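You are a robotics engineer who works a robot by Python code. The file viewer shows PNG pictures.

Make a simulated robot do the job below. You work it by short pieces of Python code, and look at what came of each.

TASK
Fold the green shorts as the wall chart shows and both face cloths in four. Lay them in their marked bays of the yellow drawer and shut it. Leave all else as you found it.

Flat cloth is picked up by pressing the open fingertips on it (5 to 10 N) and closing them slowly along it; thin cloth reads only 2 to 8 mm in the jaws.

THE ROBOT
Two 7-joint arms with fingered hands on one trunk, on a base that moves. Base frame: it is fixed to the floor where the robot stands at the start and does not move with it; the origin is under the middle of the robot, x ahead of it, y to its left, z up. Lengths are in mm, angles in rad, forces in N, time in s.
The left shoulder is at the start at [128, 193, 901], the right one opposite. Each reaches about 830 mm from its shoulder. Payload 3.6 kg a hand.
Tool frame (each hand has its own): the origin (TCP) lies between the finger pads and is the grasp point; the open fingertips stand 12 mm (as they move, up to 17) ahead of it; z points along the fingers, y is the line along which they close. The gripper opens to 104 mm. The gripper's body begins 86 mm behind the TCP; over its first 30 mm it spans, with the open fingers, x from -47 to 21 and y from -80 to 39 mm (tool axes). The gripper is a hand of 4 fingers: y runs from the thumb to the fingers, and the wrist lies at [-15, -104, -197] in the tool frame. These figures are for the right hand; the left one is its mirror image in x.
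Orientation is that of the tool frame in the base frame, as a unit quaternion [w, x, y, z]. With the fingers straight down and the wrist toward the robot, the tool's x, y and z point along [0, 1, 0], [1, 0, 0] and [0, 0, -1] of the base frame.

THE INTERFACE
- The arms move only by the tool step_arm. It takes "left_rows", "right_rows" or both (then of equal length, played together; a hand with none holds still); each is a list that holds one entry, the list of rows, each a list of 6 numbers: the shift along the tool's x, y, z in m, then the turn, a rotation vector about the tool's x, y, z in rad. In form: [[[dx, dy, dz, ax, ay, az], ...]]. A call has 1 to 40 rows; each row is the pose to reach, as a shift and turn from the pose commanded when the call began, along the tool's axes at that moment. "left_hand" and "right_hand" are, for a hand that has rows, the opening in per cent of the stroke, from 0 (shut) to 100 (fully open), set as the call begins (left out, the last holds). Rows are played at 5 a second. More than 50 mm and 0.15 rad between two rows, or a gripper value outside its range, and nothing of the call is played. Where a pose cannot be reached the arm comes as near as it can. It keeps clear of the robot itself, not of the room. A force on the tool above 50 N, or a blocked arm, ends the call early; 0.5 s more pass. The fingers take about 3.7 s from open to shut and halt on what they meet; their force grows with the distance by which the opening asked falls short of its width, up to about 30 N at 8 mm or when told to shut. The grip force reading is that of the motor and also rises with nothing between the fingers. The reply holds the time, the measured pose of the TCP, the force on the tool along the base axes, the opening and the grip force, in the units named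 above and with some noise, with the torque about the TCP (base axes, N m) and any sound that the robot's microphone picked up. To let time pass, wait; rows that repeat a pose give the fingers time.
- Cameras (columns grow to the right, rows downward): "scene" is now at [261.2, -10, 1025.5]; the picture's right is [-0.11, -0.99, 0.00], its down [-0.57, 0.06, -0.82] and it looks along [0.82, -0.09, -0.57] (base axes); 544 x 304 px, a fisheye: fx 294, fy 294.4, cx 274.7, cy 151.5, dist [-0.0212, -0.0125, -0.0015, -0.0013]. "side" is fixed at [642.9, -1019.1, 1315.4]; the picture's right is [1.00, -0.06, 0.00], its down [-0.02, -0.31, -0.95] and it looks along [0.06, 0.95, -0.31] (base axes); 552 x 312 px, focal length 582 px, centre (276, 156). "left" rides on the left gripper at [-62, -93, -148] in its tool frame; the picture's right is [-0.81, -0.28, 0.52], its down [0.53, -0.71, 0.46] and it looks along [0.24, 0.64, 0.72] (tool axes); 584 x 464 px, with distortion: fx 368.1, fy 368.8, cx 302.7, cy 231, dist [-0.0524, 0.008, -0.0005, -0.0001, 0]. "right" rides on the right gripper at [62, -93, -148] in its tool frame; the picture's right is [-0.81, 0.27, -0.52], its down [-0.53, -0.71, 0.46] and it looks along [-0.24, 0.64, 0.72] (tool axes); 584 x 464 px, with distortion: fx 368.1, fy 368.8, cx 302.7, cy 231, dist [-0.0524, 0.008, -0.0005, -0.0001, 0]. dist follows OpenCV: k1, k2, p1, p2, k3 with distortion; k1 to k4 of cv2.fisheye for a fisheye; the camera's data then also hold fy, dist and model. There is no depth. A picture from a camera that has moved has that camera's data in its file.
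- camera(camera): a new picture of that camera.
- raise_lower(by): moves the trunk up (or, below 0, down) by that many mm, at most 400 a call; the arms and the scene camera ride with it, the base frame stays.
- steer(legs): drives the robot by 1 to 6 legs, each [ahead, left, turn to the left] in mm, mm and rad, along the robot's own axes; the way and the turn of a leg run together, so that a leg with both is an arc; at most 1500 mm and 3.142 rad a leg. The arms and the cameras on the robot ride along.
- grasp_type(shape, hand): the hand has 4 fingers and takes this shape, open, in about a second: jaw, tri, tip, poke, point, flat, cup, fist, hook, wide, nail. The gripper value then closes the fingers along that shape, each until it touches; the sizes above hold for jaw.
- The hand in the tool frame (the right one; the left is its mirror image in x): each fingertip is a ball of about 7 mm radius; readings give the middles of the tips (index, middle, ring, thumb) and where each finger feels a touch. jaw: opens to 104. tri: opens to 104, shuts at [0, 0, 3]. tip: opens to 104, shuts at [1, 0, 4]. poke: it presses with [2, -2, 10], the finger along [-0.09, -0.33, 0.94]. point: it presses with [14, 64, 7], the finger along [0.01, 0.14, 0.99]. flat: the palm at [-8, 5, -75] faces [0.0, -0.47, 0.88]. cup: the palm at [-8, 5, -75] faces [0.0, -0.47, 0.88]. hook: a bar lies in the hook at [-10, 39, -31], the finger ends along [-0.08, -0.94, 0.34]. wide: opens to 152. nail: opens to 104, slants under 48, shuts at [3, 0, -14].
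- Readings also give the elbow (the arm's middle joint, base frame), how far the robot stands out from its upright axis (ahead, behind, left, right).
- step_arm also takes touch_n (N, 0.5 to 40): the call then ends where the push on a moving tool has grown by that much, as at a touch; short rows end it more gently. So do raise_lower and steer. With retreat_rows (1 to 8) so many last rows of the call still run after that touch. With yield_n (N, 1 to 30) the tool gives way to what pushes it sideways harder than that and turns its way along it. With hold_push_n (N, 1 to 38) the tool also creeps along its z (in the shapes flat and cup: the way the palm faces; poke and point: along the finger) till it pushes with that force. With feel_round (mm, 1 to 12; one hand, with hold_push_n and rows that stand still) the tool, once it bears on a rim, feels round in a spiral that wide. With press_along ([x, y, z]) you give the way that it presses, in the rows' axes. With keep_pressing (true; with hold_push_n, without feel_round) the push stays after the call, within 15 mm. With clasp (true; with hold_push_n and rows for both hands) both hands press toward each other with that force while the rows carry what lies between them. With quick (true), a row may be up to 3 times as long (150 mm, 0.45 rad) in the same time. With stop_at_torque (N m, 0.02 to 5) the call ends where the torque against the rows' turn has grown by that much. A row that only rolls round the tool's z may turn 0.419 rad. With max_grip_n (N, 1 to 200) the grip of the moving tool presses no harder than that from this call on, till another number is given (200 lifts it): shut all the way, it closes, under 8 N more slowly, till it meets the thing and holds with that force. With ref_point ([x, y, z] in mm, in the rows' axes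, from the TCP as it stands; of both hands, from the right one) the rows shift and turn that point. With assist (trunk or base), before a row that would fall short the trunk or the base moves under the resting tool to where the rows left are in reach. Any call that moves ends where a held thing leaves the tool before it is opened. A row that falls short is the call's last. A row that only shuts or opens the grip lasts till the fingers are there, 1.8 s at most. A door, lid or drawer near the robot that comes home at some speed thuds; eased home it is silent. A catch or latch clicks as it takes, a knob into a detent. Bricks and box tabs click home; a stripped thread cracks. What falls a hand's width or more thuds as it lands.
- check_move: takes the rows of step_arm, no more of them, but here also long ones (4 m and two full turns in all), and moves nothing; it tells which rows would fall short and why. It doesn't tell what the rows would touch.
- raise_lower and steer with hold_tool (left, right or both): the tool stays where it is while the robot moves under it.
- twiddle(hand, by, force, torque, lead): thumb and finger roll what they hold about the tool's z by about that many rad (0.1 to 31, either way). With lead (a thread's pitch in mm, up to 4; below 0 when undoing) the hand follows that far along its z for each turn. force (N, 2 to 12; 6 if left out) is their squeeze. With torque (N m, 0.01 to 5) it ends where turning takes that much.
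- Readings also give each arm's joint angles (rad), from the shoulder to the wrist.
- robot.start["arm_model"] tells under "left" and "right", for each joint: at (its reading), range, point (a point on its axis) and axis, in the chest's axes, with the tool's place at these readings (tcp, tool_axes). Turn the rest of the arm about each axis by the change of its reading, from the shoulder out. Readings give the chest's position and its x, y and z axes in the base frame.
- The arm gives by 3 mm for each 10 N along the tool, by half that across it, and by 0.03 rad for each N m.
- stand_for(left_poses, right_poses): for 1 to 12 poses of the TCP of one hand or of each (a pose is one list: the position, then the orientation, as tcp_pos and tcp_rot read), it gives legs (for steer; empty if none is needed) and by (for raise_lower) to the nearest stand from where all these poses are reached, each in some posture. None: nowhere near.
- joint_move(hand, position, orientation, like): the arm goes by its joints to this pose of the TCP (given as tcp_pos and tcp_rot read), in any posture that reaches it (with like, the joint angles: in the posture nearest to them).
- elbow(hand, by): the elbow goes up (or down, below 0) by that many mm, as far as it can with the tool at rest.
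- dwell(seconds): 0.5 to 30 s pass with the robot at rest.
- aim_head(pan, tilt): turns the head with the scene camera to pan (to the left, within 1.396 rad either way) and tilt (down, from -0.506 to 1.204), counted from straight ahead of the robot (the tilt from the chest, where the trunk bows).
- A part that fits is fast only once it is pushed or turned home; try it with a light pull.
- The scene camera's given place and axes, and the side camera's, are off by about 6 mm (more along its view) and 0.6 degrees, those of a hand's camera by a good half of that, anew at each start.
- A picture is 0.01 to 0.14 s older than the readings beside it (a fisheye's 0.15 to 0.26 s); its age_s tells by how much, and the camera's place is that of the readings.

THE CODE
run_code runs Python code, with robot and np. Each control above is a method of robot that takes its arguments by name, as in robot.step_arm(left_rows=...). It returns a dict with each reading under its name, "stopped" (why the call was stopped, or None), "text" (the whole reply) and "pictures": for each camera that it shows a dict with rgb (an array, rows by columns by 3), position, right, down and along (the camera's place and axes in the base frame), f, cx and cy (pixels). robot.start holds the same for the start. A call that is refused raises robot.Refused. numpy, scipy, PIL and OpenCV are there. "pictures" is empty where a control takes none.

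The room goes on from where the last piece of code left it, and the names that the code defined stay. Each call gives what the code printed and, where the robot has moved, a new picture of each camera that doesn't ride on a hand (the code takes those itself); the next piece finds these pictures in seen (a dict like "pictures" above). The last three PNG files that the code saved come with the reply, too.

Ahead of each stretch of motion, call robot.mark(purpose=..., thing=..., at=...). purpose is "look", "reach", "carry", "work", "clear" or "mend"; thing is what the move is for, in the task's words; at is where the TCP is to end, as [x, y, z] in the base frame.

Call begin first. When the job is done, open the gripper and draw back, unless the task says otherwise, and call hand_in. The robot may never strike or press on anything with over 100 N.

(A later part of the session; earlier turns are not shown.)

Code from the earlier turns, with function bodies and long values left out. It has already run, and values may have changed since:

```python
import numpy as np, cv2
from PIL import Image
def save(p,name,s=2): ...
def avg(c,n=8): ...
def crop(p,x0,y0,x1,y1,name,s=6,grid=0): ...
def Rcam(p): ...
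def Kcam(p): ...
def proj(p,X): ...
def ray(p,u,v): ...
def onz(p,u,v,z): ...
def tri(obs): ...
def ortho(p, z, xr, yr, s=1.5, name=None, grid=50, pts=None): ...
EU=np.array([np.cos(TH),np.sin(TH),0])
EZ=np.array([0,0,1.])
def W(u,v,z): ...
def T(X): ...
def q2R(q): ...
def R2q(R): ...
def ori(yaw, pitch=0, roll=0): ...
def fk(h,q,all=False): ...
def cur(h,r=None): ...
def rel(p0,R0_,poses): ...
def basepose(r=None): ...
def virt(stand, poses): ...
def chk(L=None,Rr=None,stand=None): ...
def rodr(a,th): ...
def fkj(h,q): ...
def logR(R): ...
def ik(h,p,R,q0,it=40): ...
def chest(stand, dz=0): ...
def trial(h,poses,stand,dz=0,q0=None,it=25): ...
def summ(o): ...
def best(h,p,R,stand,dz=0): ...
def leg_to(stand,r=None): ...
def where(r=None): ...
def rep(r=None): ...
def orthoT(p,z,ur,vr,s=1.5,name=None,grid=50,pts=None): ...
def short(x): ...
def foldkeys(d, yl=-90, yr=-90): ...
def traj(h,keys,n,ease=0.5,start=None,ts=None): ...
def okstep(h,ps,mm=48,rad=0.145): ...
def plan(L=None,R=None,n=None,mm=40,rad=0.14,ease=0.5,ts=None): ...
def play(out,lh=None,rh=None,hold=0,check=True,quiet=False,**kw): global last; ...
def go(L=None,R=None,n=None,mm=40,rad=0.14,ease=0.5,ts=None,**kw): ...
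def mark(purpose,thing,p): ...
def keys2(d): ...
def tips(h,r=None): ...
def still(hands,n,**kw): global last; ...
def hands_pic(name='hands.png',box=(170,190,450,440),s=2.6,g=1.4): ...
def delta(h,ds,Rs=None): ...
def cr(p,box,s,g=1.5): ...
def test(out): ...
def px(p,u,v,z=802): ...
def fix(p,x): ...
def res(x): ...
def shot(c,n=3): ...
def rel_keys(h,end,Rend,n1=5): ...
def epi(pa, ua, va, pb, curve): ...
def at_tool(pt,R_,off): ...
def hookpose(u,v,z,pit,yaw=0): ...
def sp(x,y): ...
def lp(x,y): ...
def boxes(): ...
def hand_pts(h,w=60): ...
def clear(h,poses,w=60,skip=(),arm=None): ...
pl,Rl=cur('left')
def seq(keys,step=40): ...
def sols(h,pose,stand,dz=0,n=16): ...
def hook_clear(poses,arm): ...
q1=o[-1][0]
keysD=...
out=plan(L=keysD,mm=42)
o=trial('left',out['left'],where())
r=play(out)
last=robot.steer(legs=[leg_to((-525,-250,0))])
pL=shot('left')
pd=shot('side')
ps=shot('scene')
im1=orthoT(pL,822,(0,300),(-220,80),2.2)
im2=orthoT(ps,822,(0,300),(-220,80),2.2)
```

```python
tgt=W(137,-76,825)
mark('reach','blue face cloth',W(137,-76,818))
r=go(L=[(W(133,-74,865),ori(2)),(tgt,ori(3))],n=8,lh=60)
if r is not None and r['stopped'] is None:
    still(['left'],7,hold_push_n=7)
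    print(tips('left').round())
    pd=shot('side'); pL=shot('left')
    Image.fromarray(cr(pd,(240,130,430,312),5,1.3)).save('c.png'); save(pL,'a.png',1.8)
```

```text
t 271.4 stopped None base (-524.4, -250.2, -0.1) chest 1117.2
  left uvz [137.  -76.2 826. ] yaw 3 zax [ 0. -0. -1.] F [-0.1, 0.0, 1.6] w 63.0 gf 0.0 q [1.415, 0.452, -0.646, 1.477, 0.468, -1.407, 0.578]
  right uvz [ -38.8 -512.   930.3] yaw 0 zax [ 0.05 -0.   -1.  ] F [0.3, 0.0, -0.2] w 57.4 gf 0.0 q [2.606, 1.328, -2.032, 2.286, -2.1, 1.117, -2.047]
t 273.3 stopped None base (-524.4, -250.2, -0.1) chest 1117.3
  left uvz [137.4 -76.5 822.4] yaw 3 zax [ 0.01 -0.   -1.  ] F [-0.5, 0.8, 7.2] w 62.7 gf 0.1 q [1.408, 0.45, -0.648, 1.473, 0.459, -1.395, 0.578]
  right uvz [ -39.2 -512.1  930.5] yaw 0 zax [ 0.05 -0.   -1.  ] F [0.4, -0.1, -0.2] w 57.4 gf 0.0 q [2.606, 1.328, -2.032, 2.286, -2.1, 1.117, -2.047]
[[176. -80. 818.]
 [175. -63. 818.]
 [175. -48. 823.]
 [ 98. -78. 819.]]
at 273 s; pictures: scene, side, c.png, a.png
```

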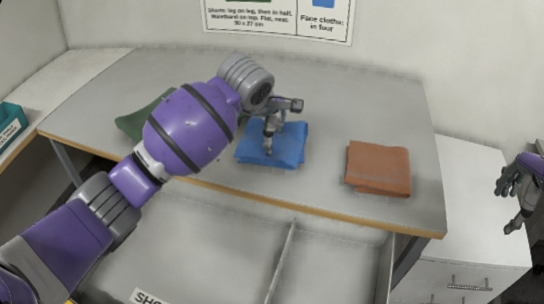

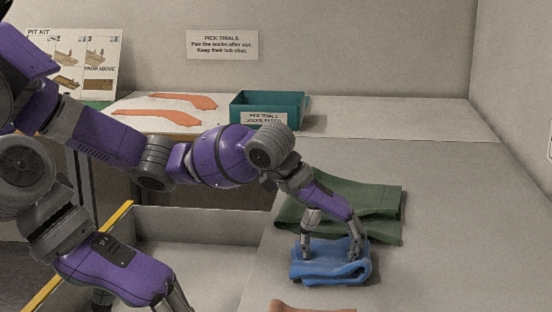

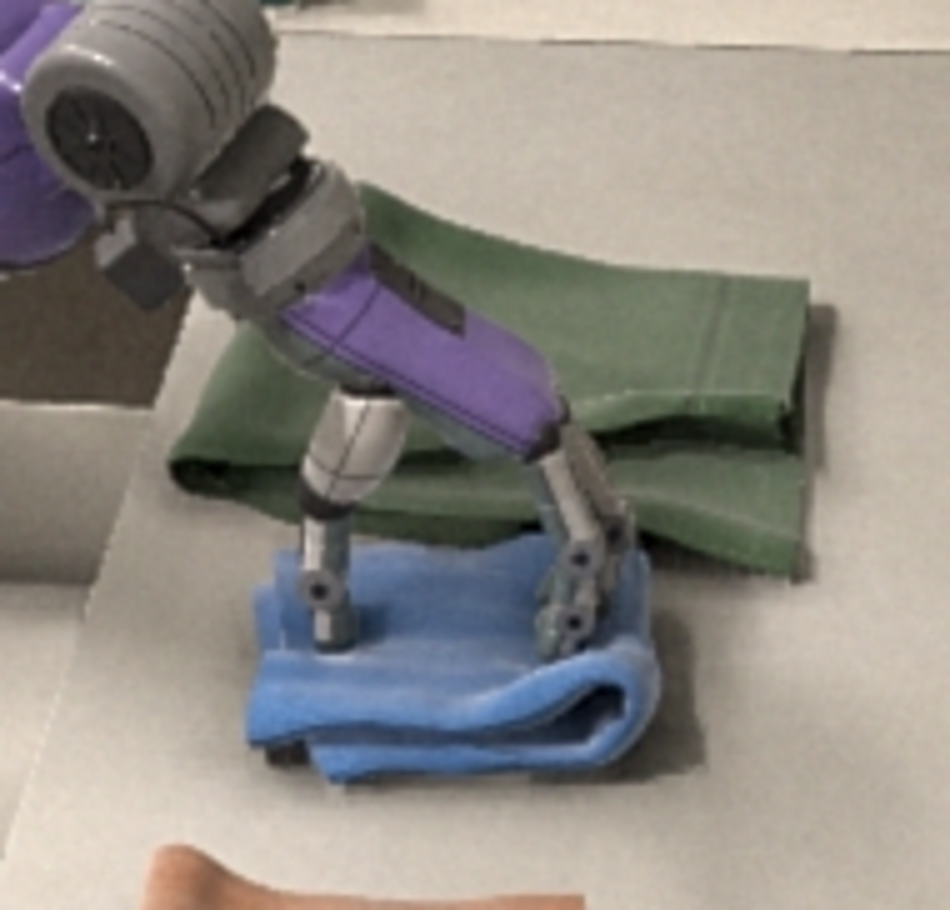

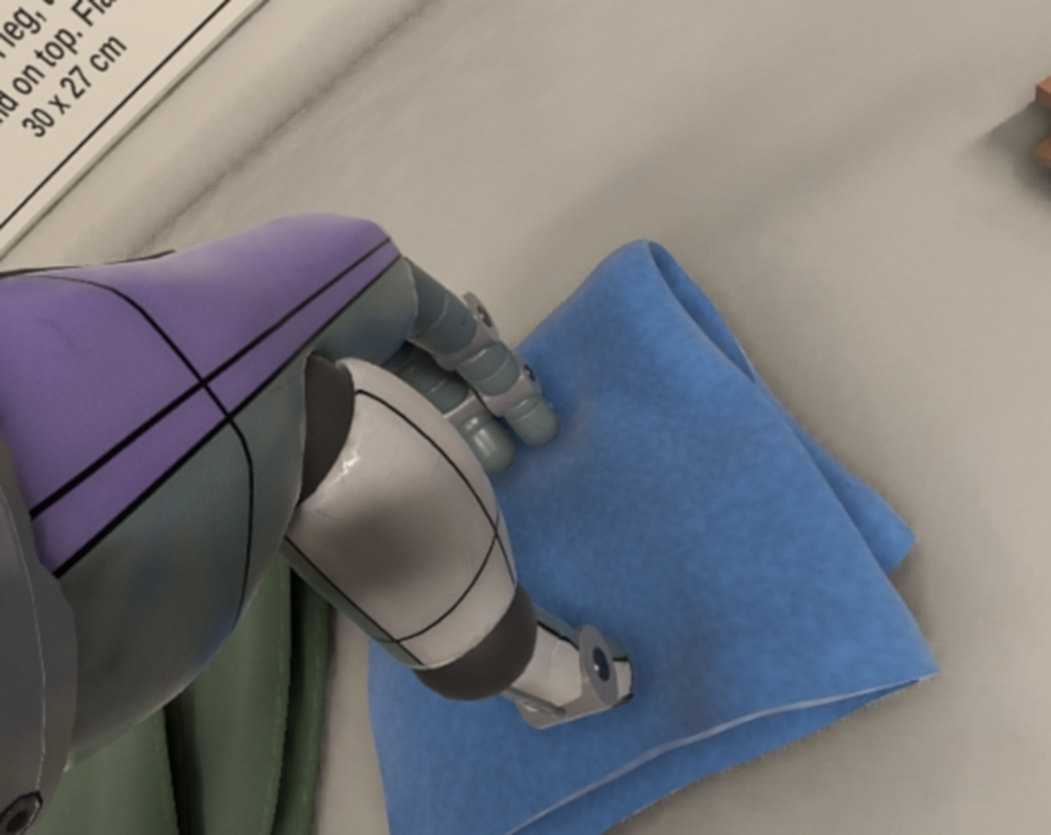

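```python
still(['left'],12,hold_push_n=7,left_hand=0,max_grip_n=14)
print(tips('left').round())
pd=shot('side'); pL=shot('left')
Image.fromarray(cr(pd,(240,130,430,312),5,1.3)).save('c.png'); save(pL,'a.png',1.8)
```

```text
t 278.5 stopped None base (-524.4, -250.2, -0.1) chest 1117.3
  left uvz [136.8 -76.7 822.7] yaw 3 zax [ 0.01 -0.   -1.  ] F [-0.1, 0.2, 6.8] w 11.4 gf 14.0 q [1.41, 0.452, -0.648, 1.475, 0.463, -1.398, 0.576]
  right uvz [ -39.1 -512.1  930.5] yaw 0 zax [ 0.05 -0.   -1.  ] F [0.4, -0.2, -0.2] w 57.4 gf 0.0 q [2.606, 1.328, -2.032, 2.286, -2.1, 1.117, -2.047]
[[147. -81. 820.]
 [145. -65. 818.]
 [141. -48. 822.]
 [117. -77. 819.]]
at 279 s; pictures: scene, side, c.png, a.png
```

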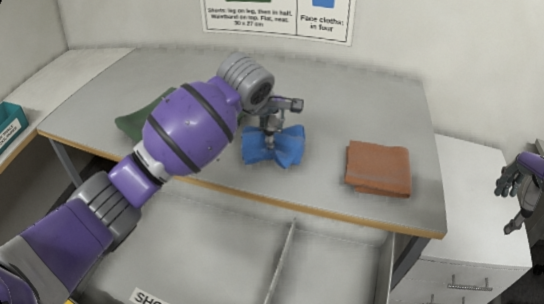

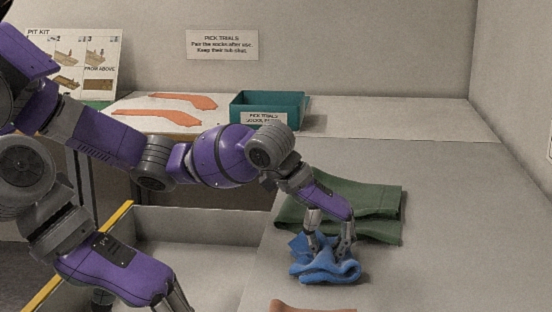

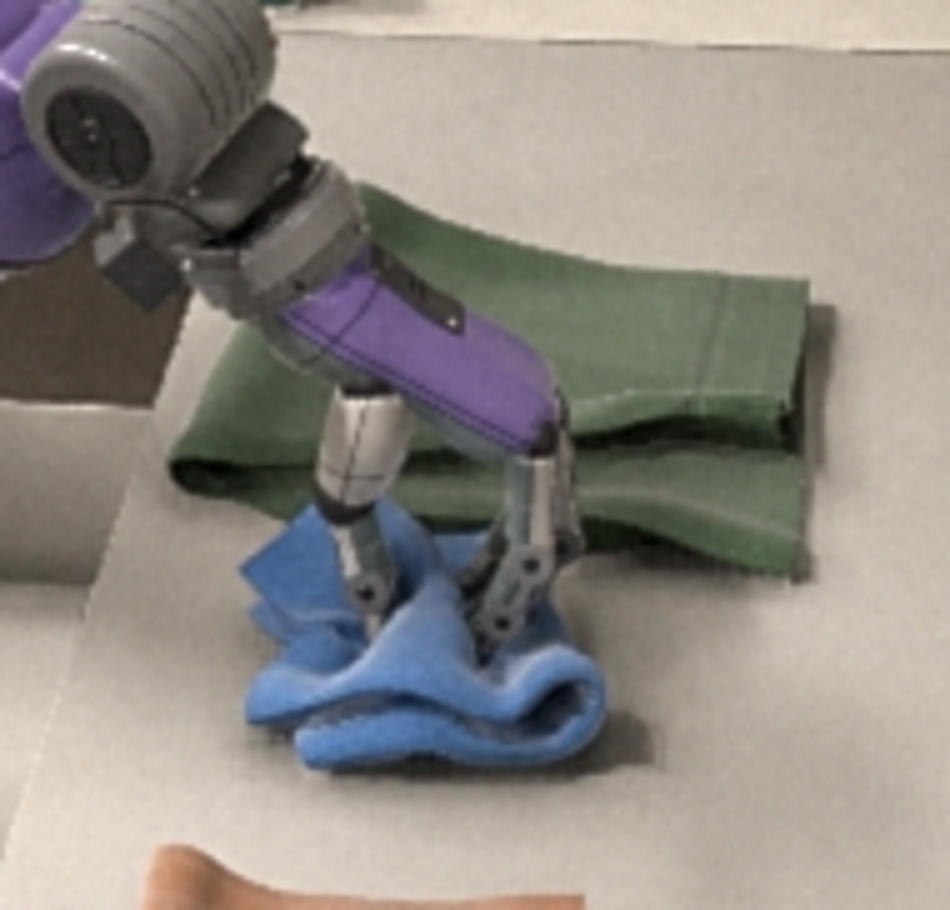

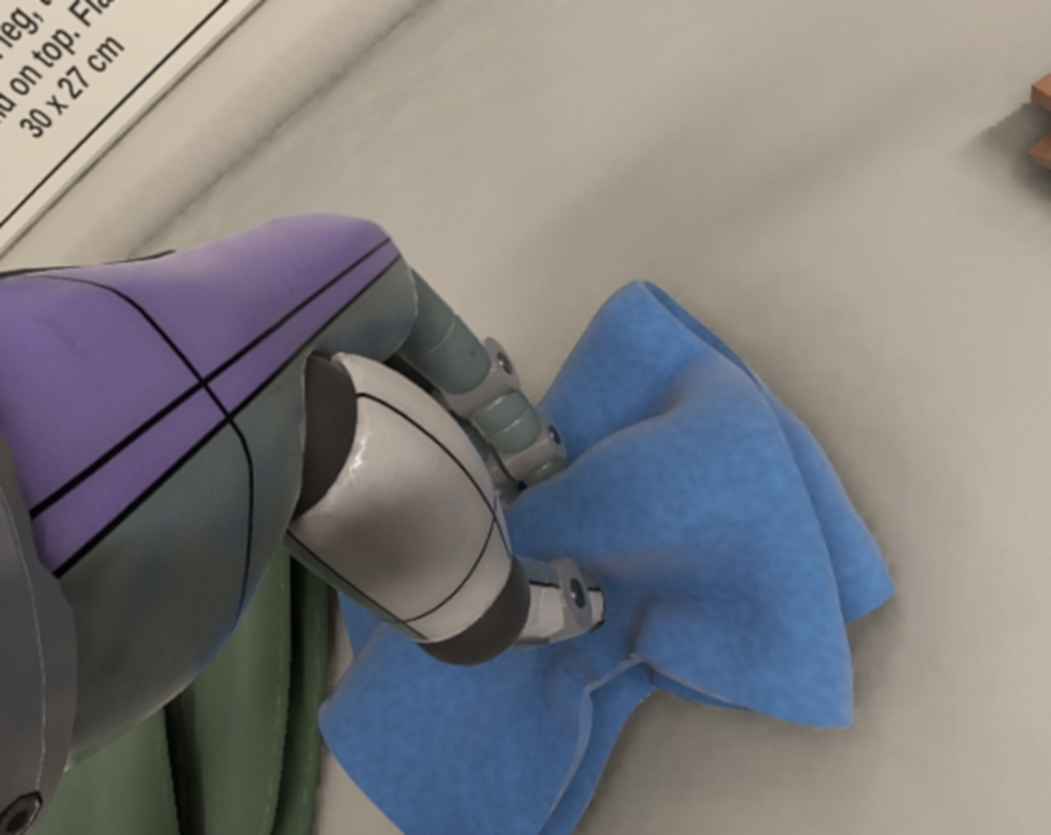

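```python
mark('carry','blue face cloth',W(-250,-261,695))
p,R_=cur('left')
r=go(L=[(p+30*EZ,R_),(W(118,-86,888),ori(0))],n=7)
pd=shot('side'); pL=shot('left')
Image.fromarray(cr(pd,(240,130,430,312),5,1.3)).save('c.png'); save(pL,'a.png',1.8)
```

```text
t 280.4 stopped None base (-524.4, -250.2, -0.1) chest 1117.2
  left uvz [117.9 -85.  883.5] yaw 0 zax [-0.01  0.01 -1.  ] F [0.1, -0.3, -0.5] w 6.3 gf 14.0 q [1.478, 0.468, -0.616, 1.604, 0.531, -1.573, 0.557]
  right uvz [ -38.6 -512.   930.2] yaw 0 zax [ 0.05 -0.   -1.  ] F [0.3, -0.1, -0.2] w 57.4 gf 0.1 q [2.606, 1.328, -2.032, 2.286, -2.1, 1.117, -2.047]
at 281 s; pictures: scene, side, c.png, a.png
```

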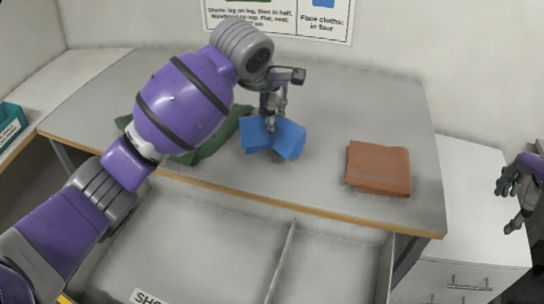

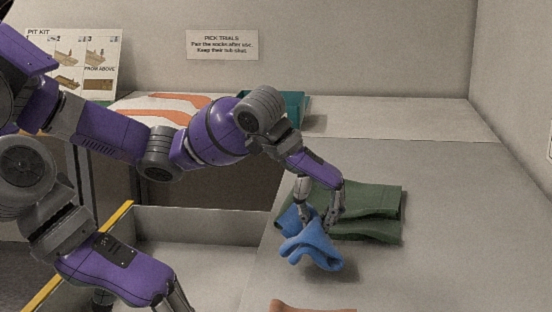

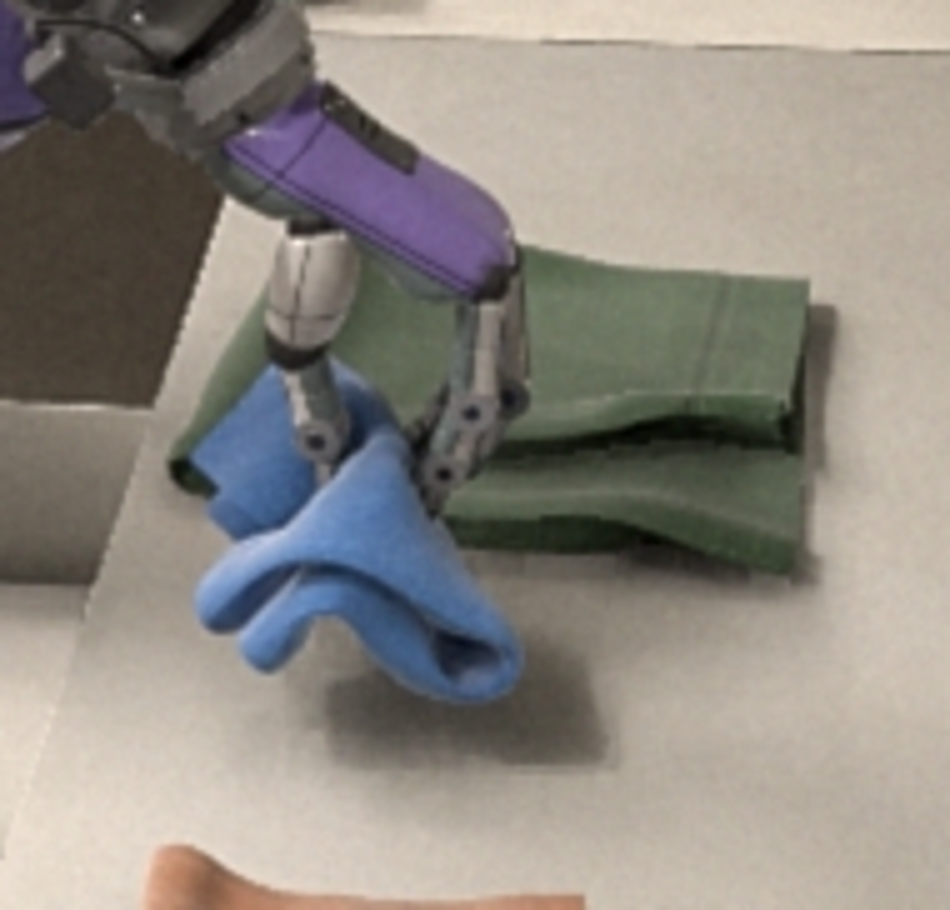

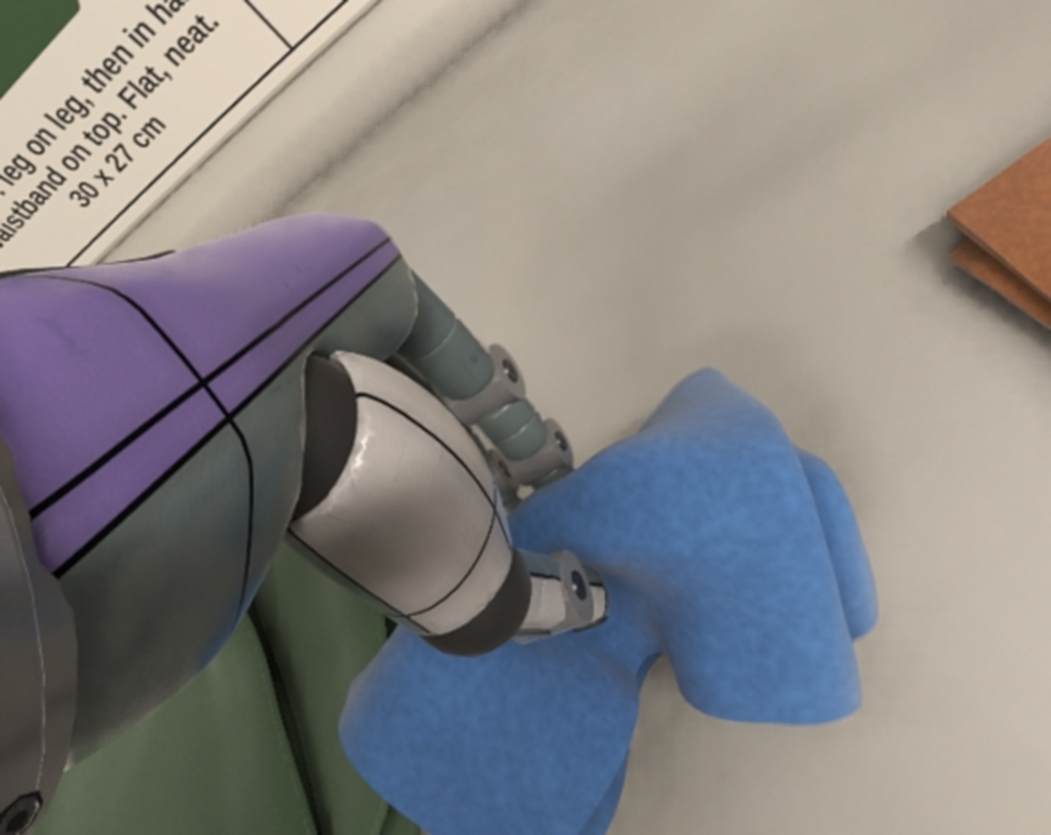

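```python
ps=shot('scene'); pR=shot('right')
Image.fromarray(cr(ps,(220,90,330,180),8,1.2)).save('a.png')
keys=[(W(-20,-150,890),ori(-25)),(W(-150,-235,850),ori(-65)),(W(-235,-262,775),ori(-88)),(W(-246,-262,735),ori(-90))]
out=plan(L=keys,mm=35); o=trial('left',out['left'],where()); print(len(out['left']),test(out),summ(o)); print([T(x[3][3]).round().tolist() for x in o[::3]]); print(clear('left',out['left'],20,arm=o))
print([T(p_).round().tolist() for p_,_ in out['left']])
print(last['left_elbow'] if 'left_elbow' in last else [k for k in last])
```

```text
17 OK 0.46 0.48 0.51 0.49 0.39 0.31 0.25 0.21 0.18 0.16 0.13 0.10 0.09 0.09 0.12 0.14 0.18
[[-207.0, 95.0, 965.0], [-228.0, 141.0, 992.0], [-236.0, 159.0, 1009.0], [-231.0, 150.0, 1003.0], [-234.0, 139.0, 977.0], [-250.0, 131.0, 944.0]]
{}
[[99.0, -93.0, 886.0], [75.0, -104.0, 888.0], [48.0, -116.0, 889.0], [20.0, -129.0, 890.0], [-9.0, -144.0, 890.0], [-36.0, -159.0, 890.0], [-60.0, -176.0, 886.0], [-82.0, -193.0, 880.0], [-104.0, -209.0, 871.0], [-126.0, -223.0, 861.0], [-149.0, -235.0, 850.0], [-175.0, -244.0, 836.0], [-201.0, -253.0, 817.0], [-222.0, -259.0, 796.0], [-235.0, -262.0, 776.0], [-242.0, -263.0, 755.0], [-246.0, -262.0, 735.0]]
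[477.0, 103.0, 950.9]
at 281 s; pictures: scene, side, a.png
```

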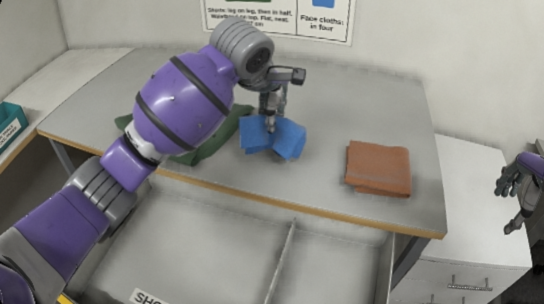

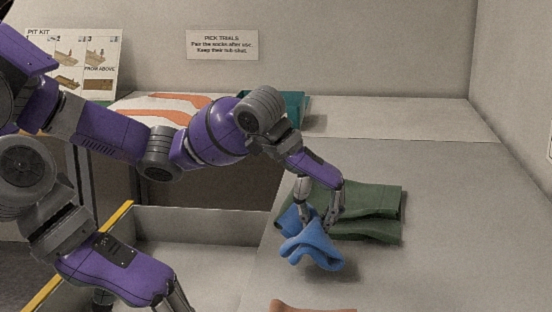

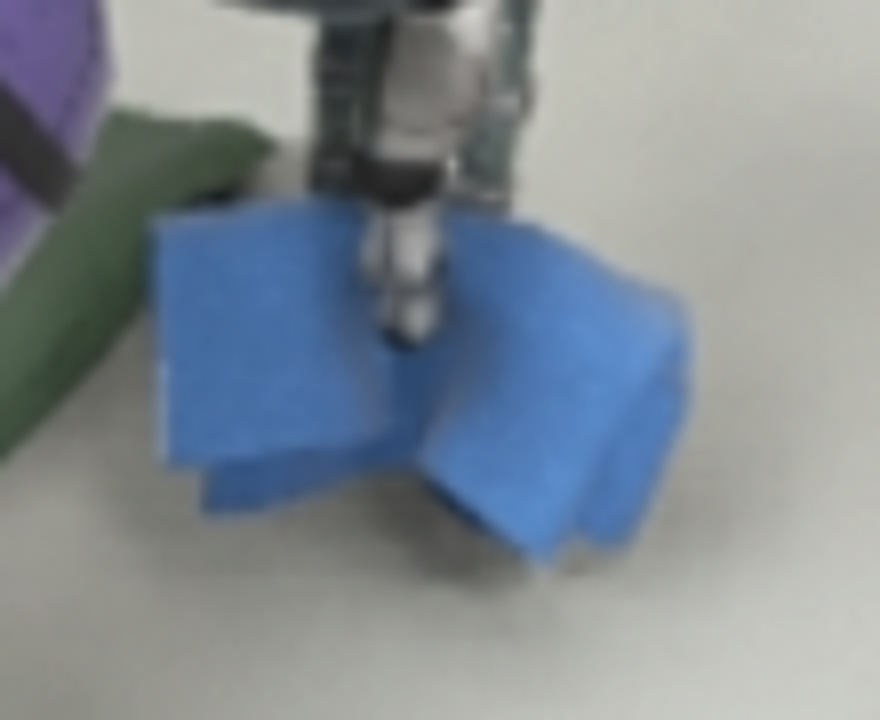

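```python
keys=[(W(-20,-150,890),ori(-25)),(W(-150,-235,850),ori(-65)),(W(-238,-262,775),ori(-88)),(W(-249,-263,724),ori(-90))]
mark('carry','blue face cloth',W(-249,-263,705))
r=go(L=keys,n=21,ease=0.7)
pL=shot('left'); save(pL,'a.png',1.8)
pR=shot('right'); save(pR,'b.png',1.5)
```

```text
t 286.0 stopped None base (-524.4, -250.2, -0.1) chest 1117.5
  left uvz [-248.5 -263.5  724.5] yaw -90 zax [ 0. -0. -1.] F [-0.3, -0.2, -0.1] w 0.0 gf 13.7 q [0.915, 0.625, -1.037, 2.304, 0.846, -1.246, -0.321]
  right uvz [ -38.6 -512.   930.2] yaw 0 zax [ 0.05 -0.   -1.  ] F [0.2, 0.0, -0.2] w 57.4 gf 0.0 q [2.604, 1.328, -2.033, 2.286, -2.101, 1.117, -2.046]
at 286 s; pictures: scene, side, a.png, b.png
```

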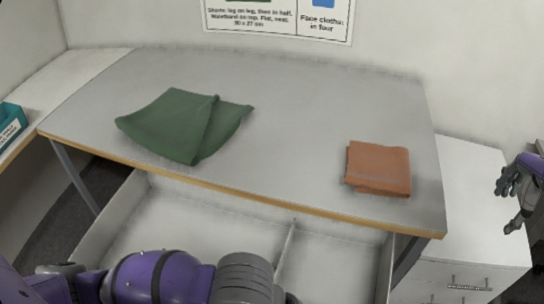

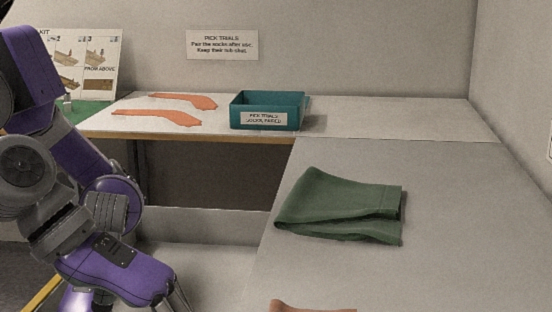

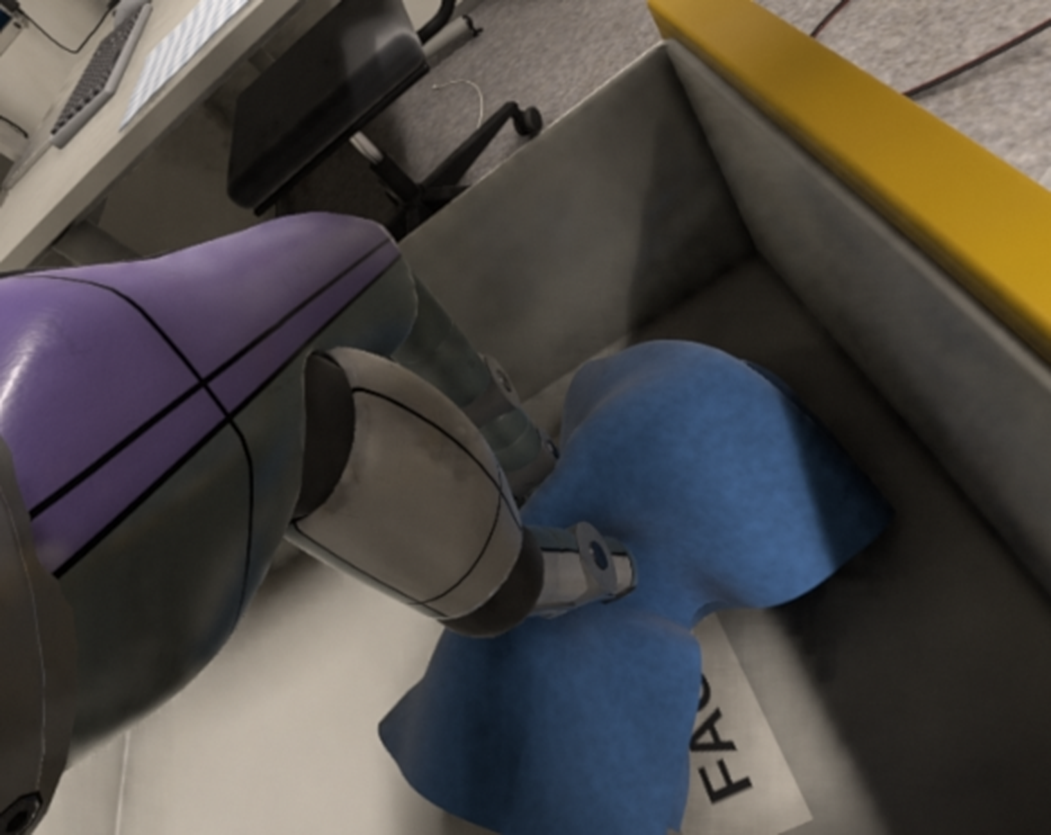

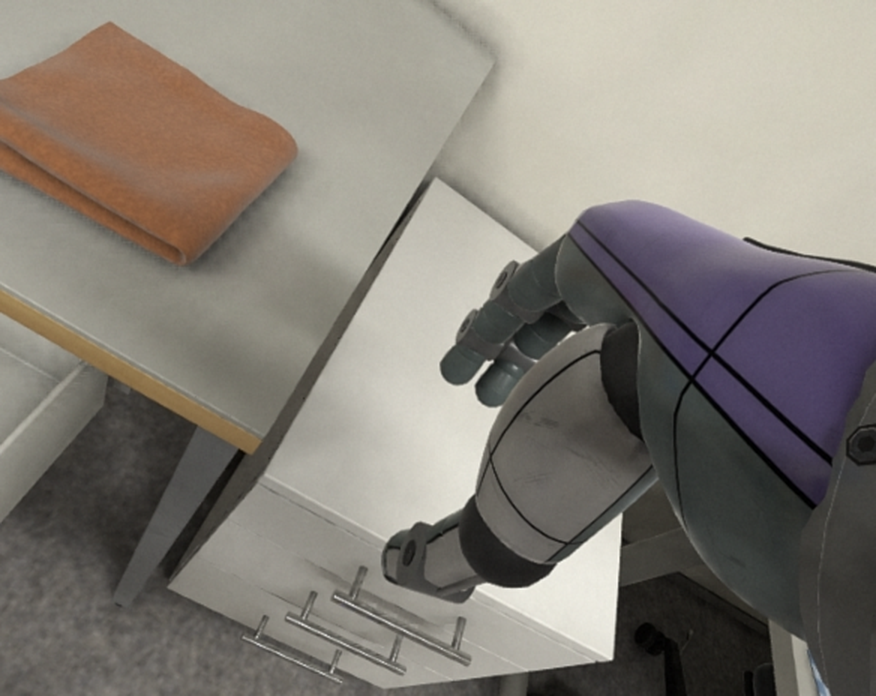

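```python
mark('look','blue face cloth',cur('left')[0])
last=robot.aim_head(pan=0.0,tilt=1.2); rep()
ps=shot('scene'); save(ps,'a.png',2.4); print(T(ps['position']))
print(tips('left').round())
pL=shot('left',4); Image.fromarray(cr(pL,(180,130,560,464),2.8,2.2)).save('b.png')
```

```text
t 287.6 stopped None base (-524.4, -250.2, -0.1) chest 1117.5
  left uvz [-248.5 -263.5  724.4] yaw -90 zax [ 0. -0. -1.] F [-0.3, -0.3, -0.1] w 0.0 gf 14.1 q [0.915, 0.625, -1.037, 2.304, 0.846, -1.246, -0.321]
  right uvz [ -38.6 -512.   930.2] yaw 0 zax [ 0.05 -0.   -1.  ] F [0.0, -0.1, -0.2] w 57.4 gf 0.1 q [2.604, 1.328, -2.033, 2.286, -2.101, 1.117, -2.046]
[-359.6 -254.3 1195.4]
[[-253. -273.  719.]
 [-238. -266.  719.]
 [-221. -263.  724.]
 [-258. -248.  720.]]
at 288 s; pictures: scene, side, a.png, b.png
```

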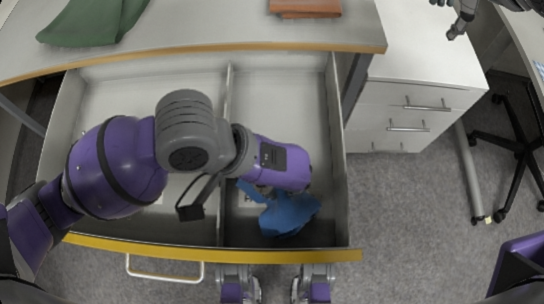

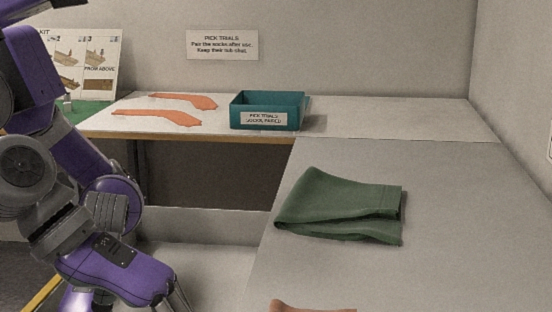

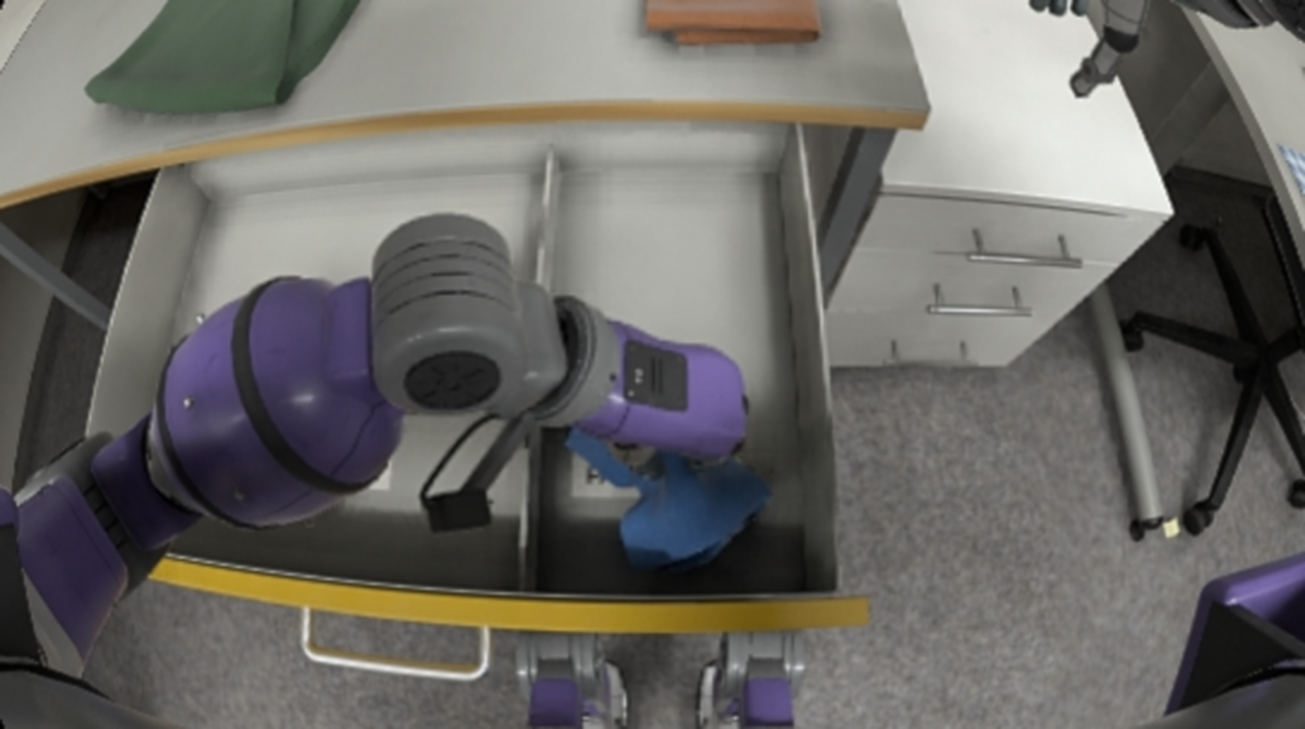

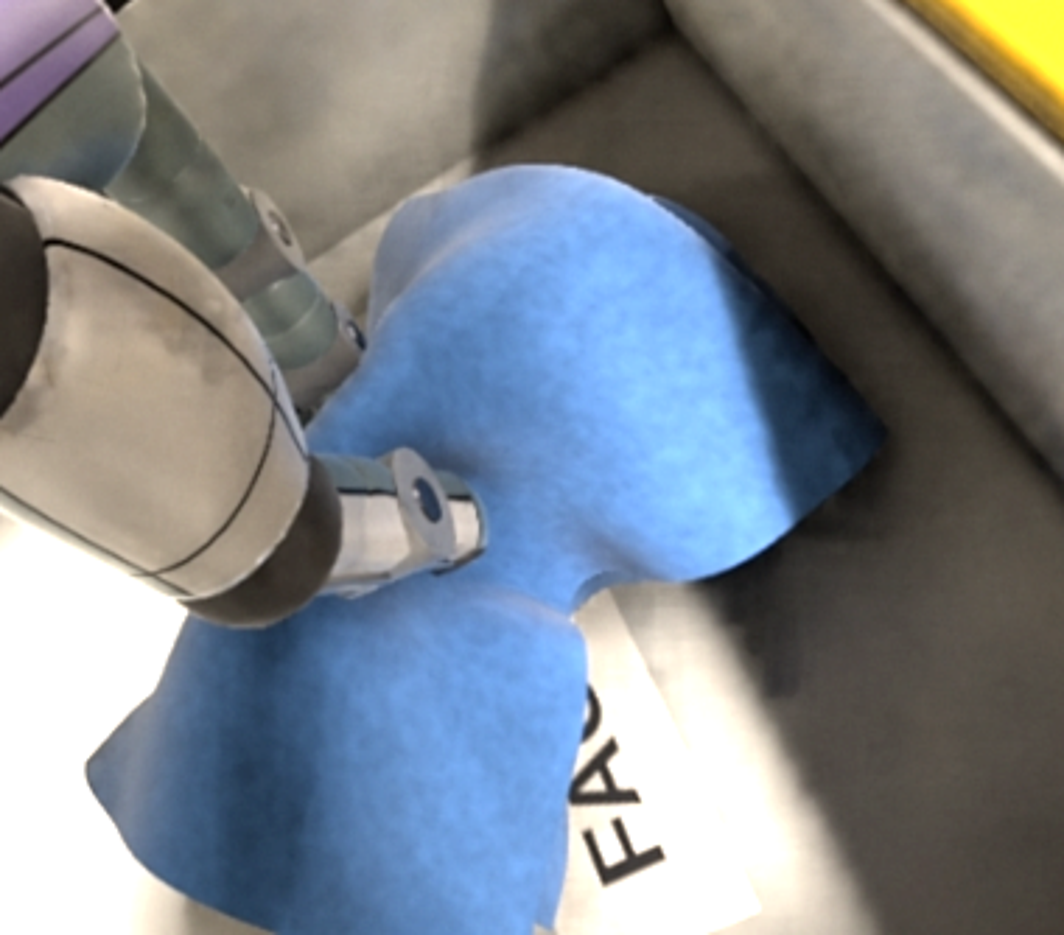

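```python
ps=shot('scene',10)
im=np.asarray(ps['rgb']).astype(float)/255; im=(im**0.55*255).astype(np.uint8)
Image.fromarray(im).crop((215,155,345,255)).resize((1170,900),Image.BICUBIC).save('a.png')
pL=shot('left',8); im=np.asarray(pL['rgb']).astype(float)/255; im=(im**0.55*255).astype(np.uint8)
Image.fromarray(im).crop((190,150,540,464)).resize((1120,1005),Image.BICUBIC).save('b.png')
print(last['left_touch'] if 'left_touch' in last else None)
```

```text
None
at 288 s; pictures: a.png, b.png
```

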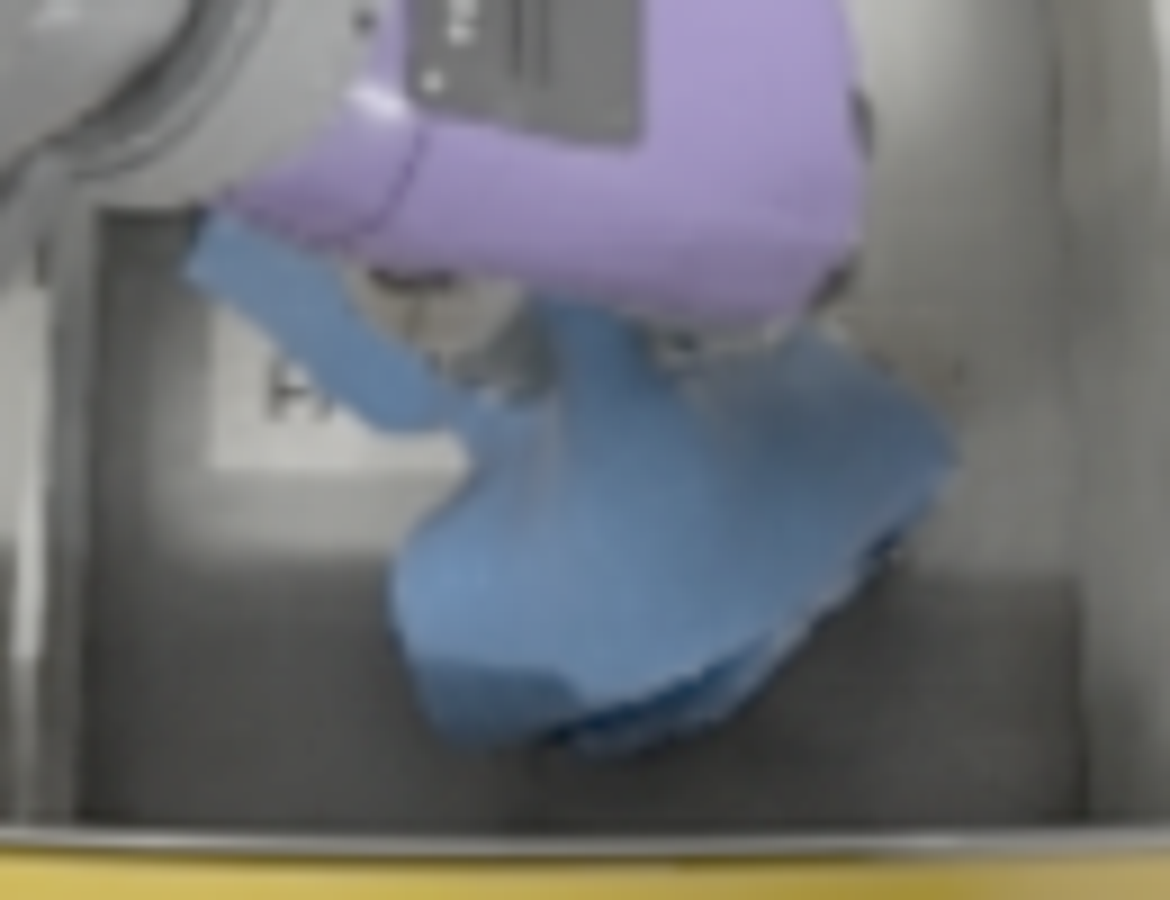

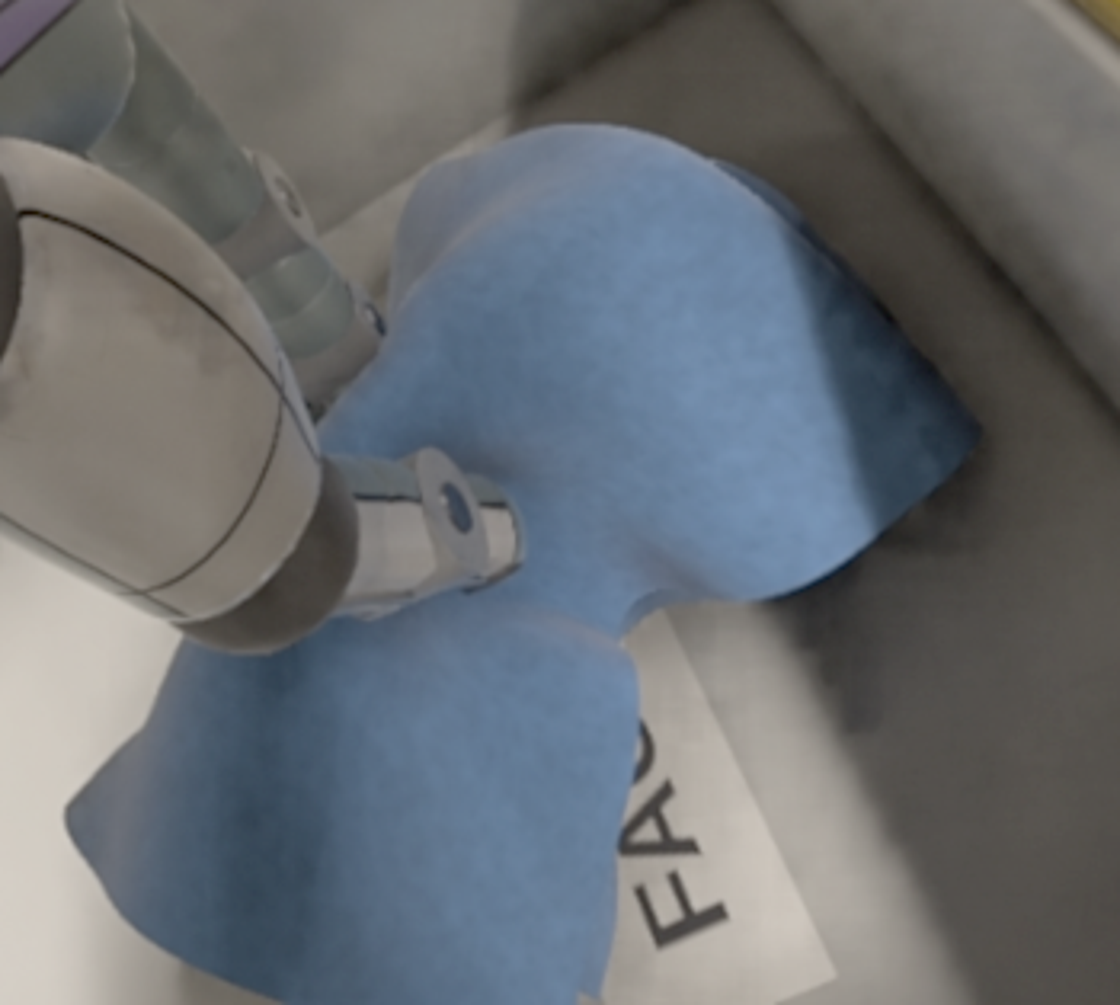

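```python
for nm,a,b in [('near-left',(496.3,283.8),(265,237.8)),('near-right',(321,204.7),(321,205.6))]:
    try: print(nm,tri(pL,a,ps,b))
    except Exception as e: print(e)
def gam(p,g=0.6):
    q=dict(p); q['rgb']=((np.asarray(p['rgb'])/255.)**g*255).astype(np.uint8); return q
im1=orthoT(gam(ps),690,(-370,-130),(-390,-130),2.4); im2=orthoT(gam(pL),690,(-370,-130),(-390,-130),2.4)
Image.fromarray(np.hstack([im1,im2])).save('a.png')
```

```text
tri() takes 1 positional argument but 4 were given
tri() takes 1 positional argument but 4 were given
at 288 s; pictures: a.png
```

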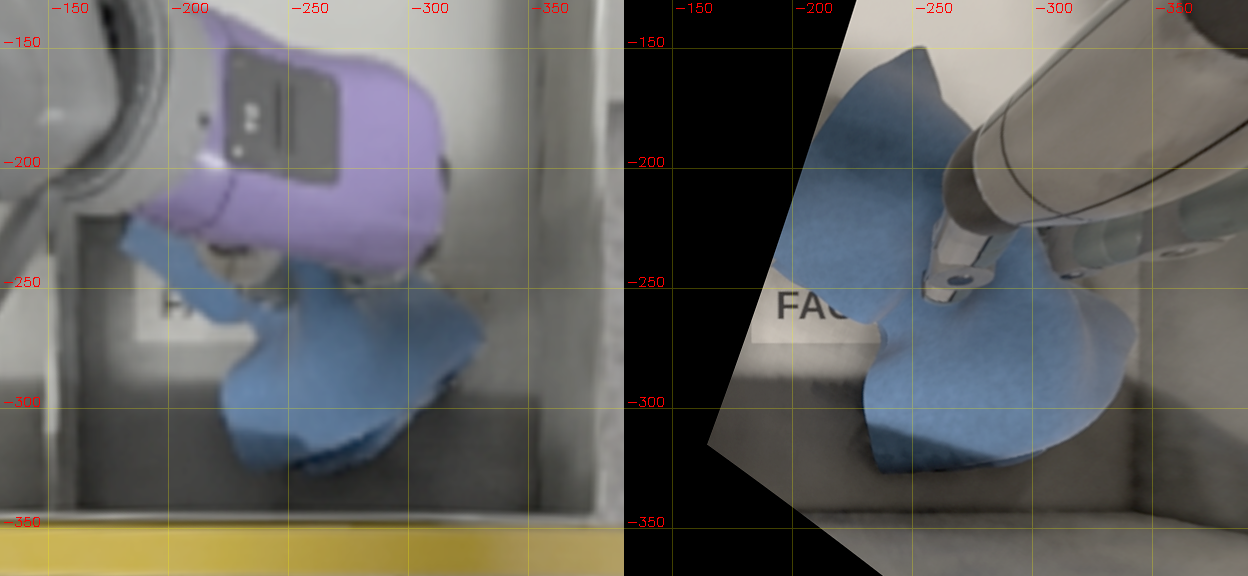

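```python
mark('carry','blue face cloth',W(-256,-263,700))
out=plan(L=[(W(-254,-263,724),ori(-106)),(W(-256,-263,711),ori(-113))],n=6); print(test(out),clear('left',out['left'],60))
r=play(out)
if r is not None and r['stopped'] is None:
    pL1=shot('left'); ps1=shot('scene')
    r=go(L=[(W(-256,-263,699),ori(-113))],n=9,ease=0,lh=55)
    print(tips('left').round())
    pL=shot('left'); ps=shot('scene')
    Image.fromarray(np.hstack([cr(gam(pL1),(170,130,584,464),1.6,1),cr(gam(pL),(170,130,584,464),1.6,1)])).save('b.png')
    im1=orthoT(gam(ps),685,(-370,-130),(-390,-130),2.4); im2=orthoT(gam(pL),685,(-370,-130),(-390,-130),2.4)
    Image.fromarray(np.hstack([im1,im2])).save('a.png')
```

```text
OK {'wallR': (28, 5, 19), 'floor': (31, 5, 0)}
t 289.0 stopped None base (-524.4, -250.2, -0.1) chest 1117.4
  left uvz [-256.3 -262.8  711.2] yaw -113 zax [-0.  0. -1.] F [0.0, -0.5, -0.3] w 0.0 gf 14.1 q [1.045, 0.592, -1.122, 2.164, 1.124, -1.29, -0.728]
  right uvz [ -38.6 -512.   930.2] yaw 0 zax [ 0.05 -0.   -1.  ] F [0.6, -0.1, -0.4] w 57.4 gf 0.1 q [2.604, 1.328, -2.033, 2.286, -2.101, 1.117, -2.046]
t 291.1 stopped None base (-524.4, -250.2, -0.1) chest 1117.5
  left uvz [-256.1 -263.1  698.6] yaw -113 zax [-0.  0. -1.] F [0.0, -0.4, 1.0] w 56.6 gf 0.0 q [1.028, 0.59, -1.133, 2.133, 1.112, -1.265, -0.756]
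  right uvz [ -38.6 -512.   930.2] yaw 0 zax [ 0.05 -0.   -1.  ] F [0.3, -0.1, -0.3] w 57.4 gf 0.0 q [2.604, 1.328, -2.033, 2.286, -2.101, 1.117, -2.046]
[[-276. -294.  695.]
 [-259. -300.  694.]
 [-245. -307.  698.]
 [-242. -230.  696.]]
at 291 s; pictures: scene, side, b.png, a.png
```

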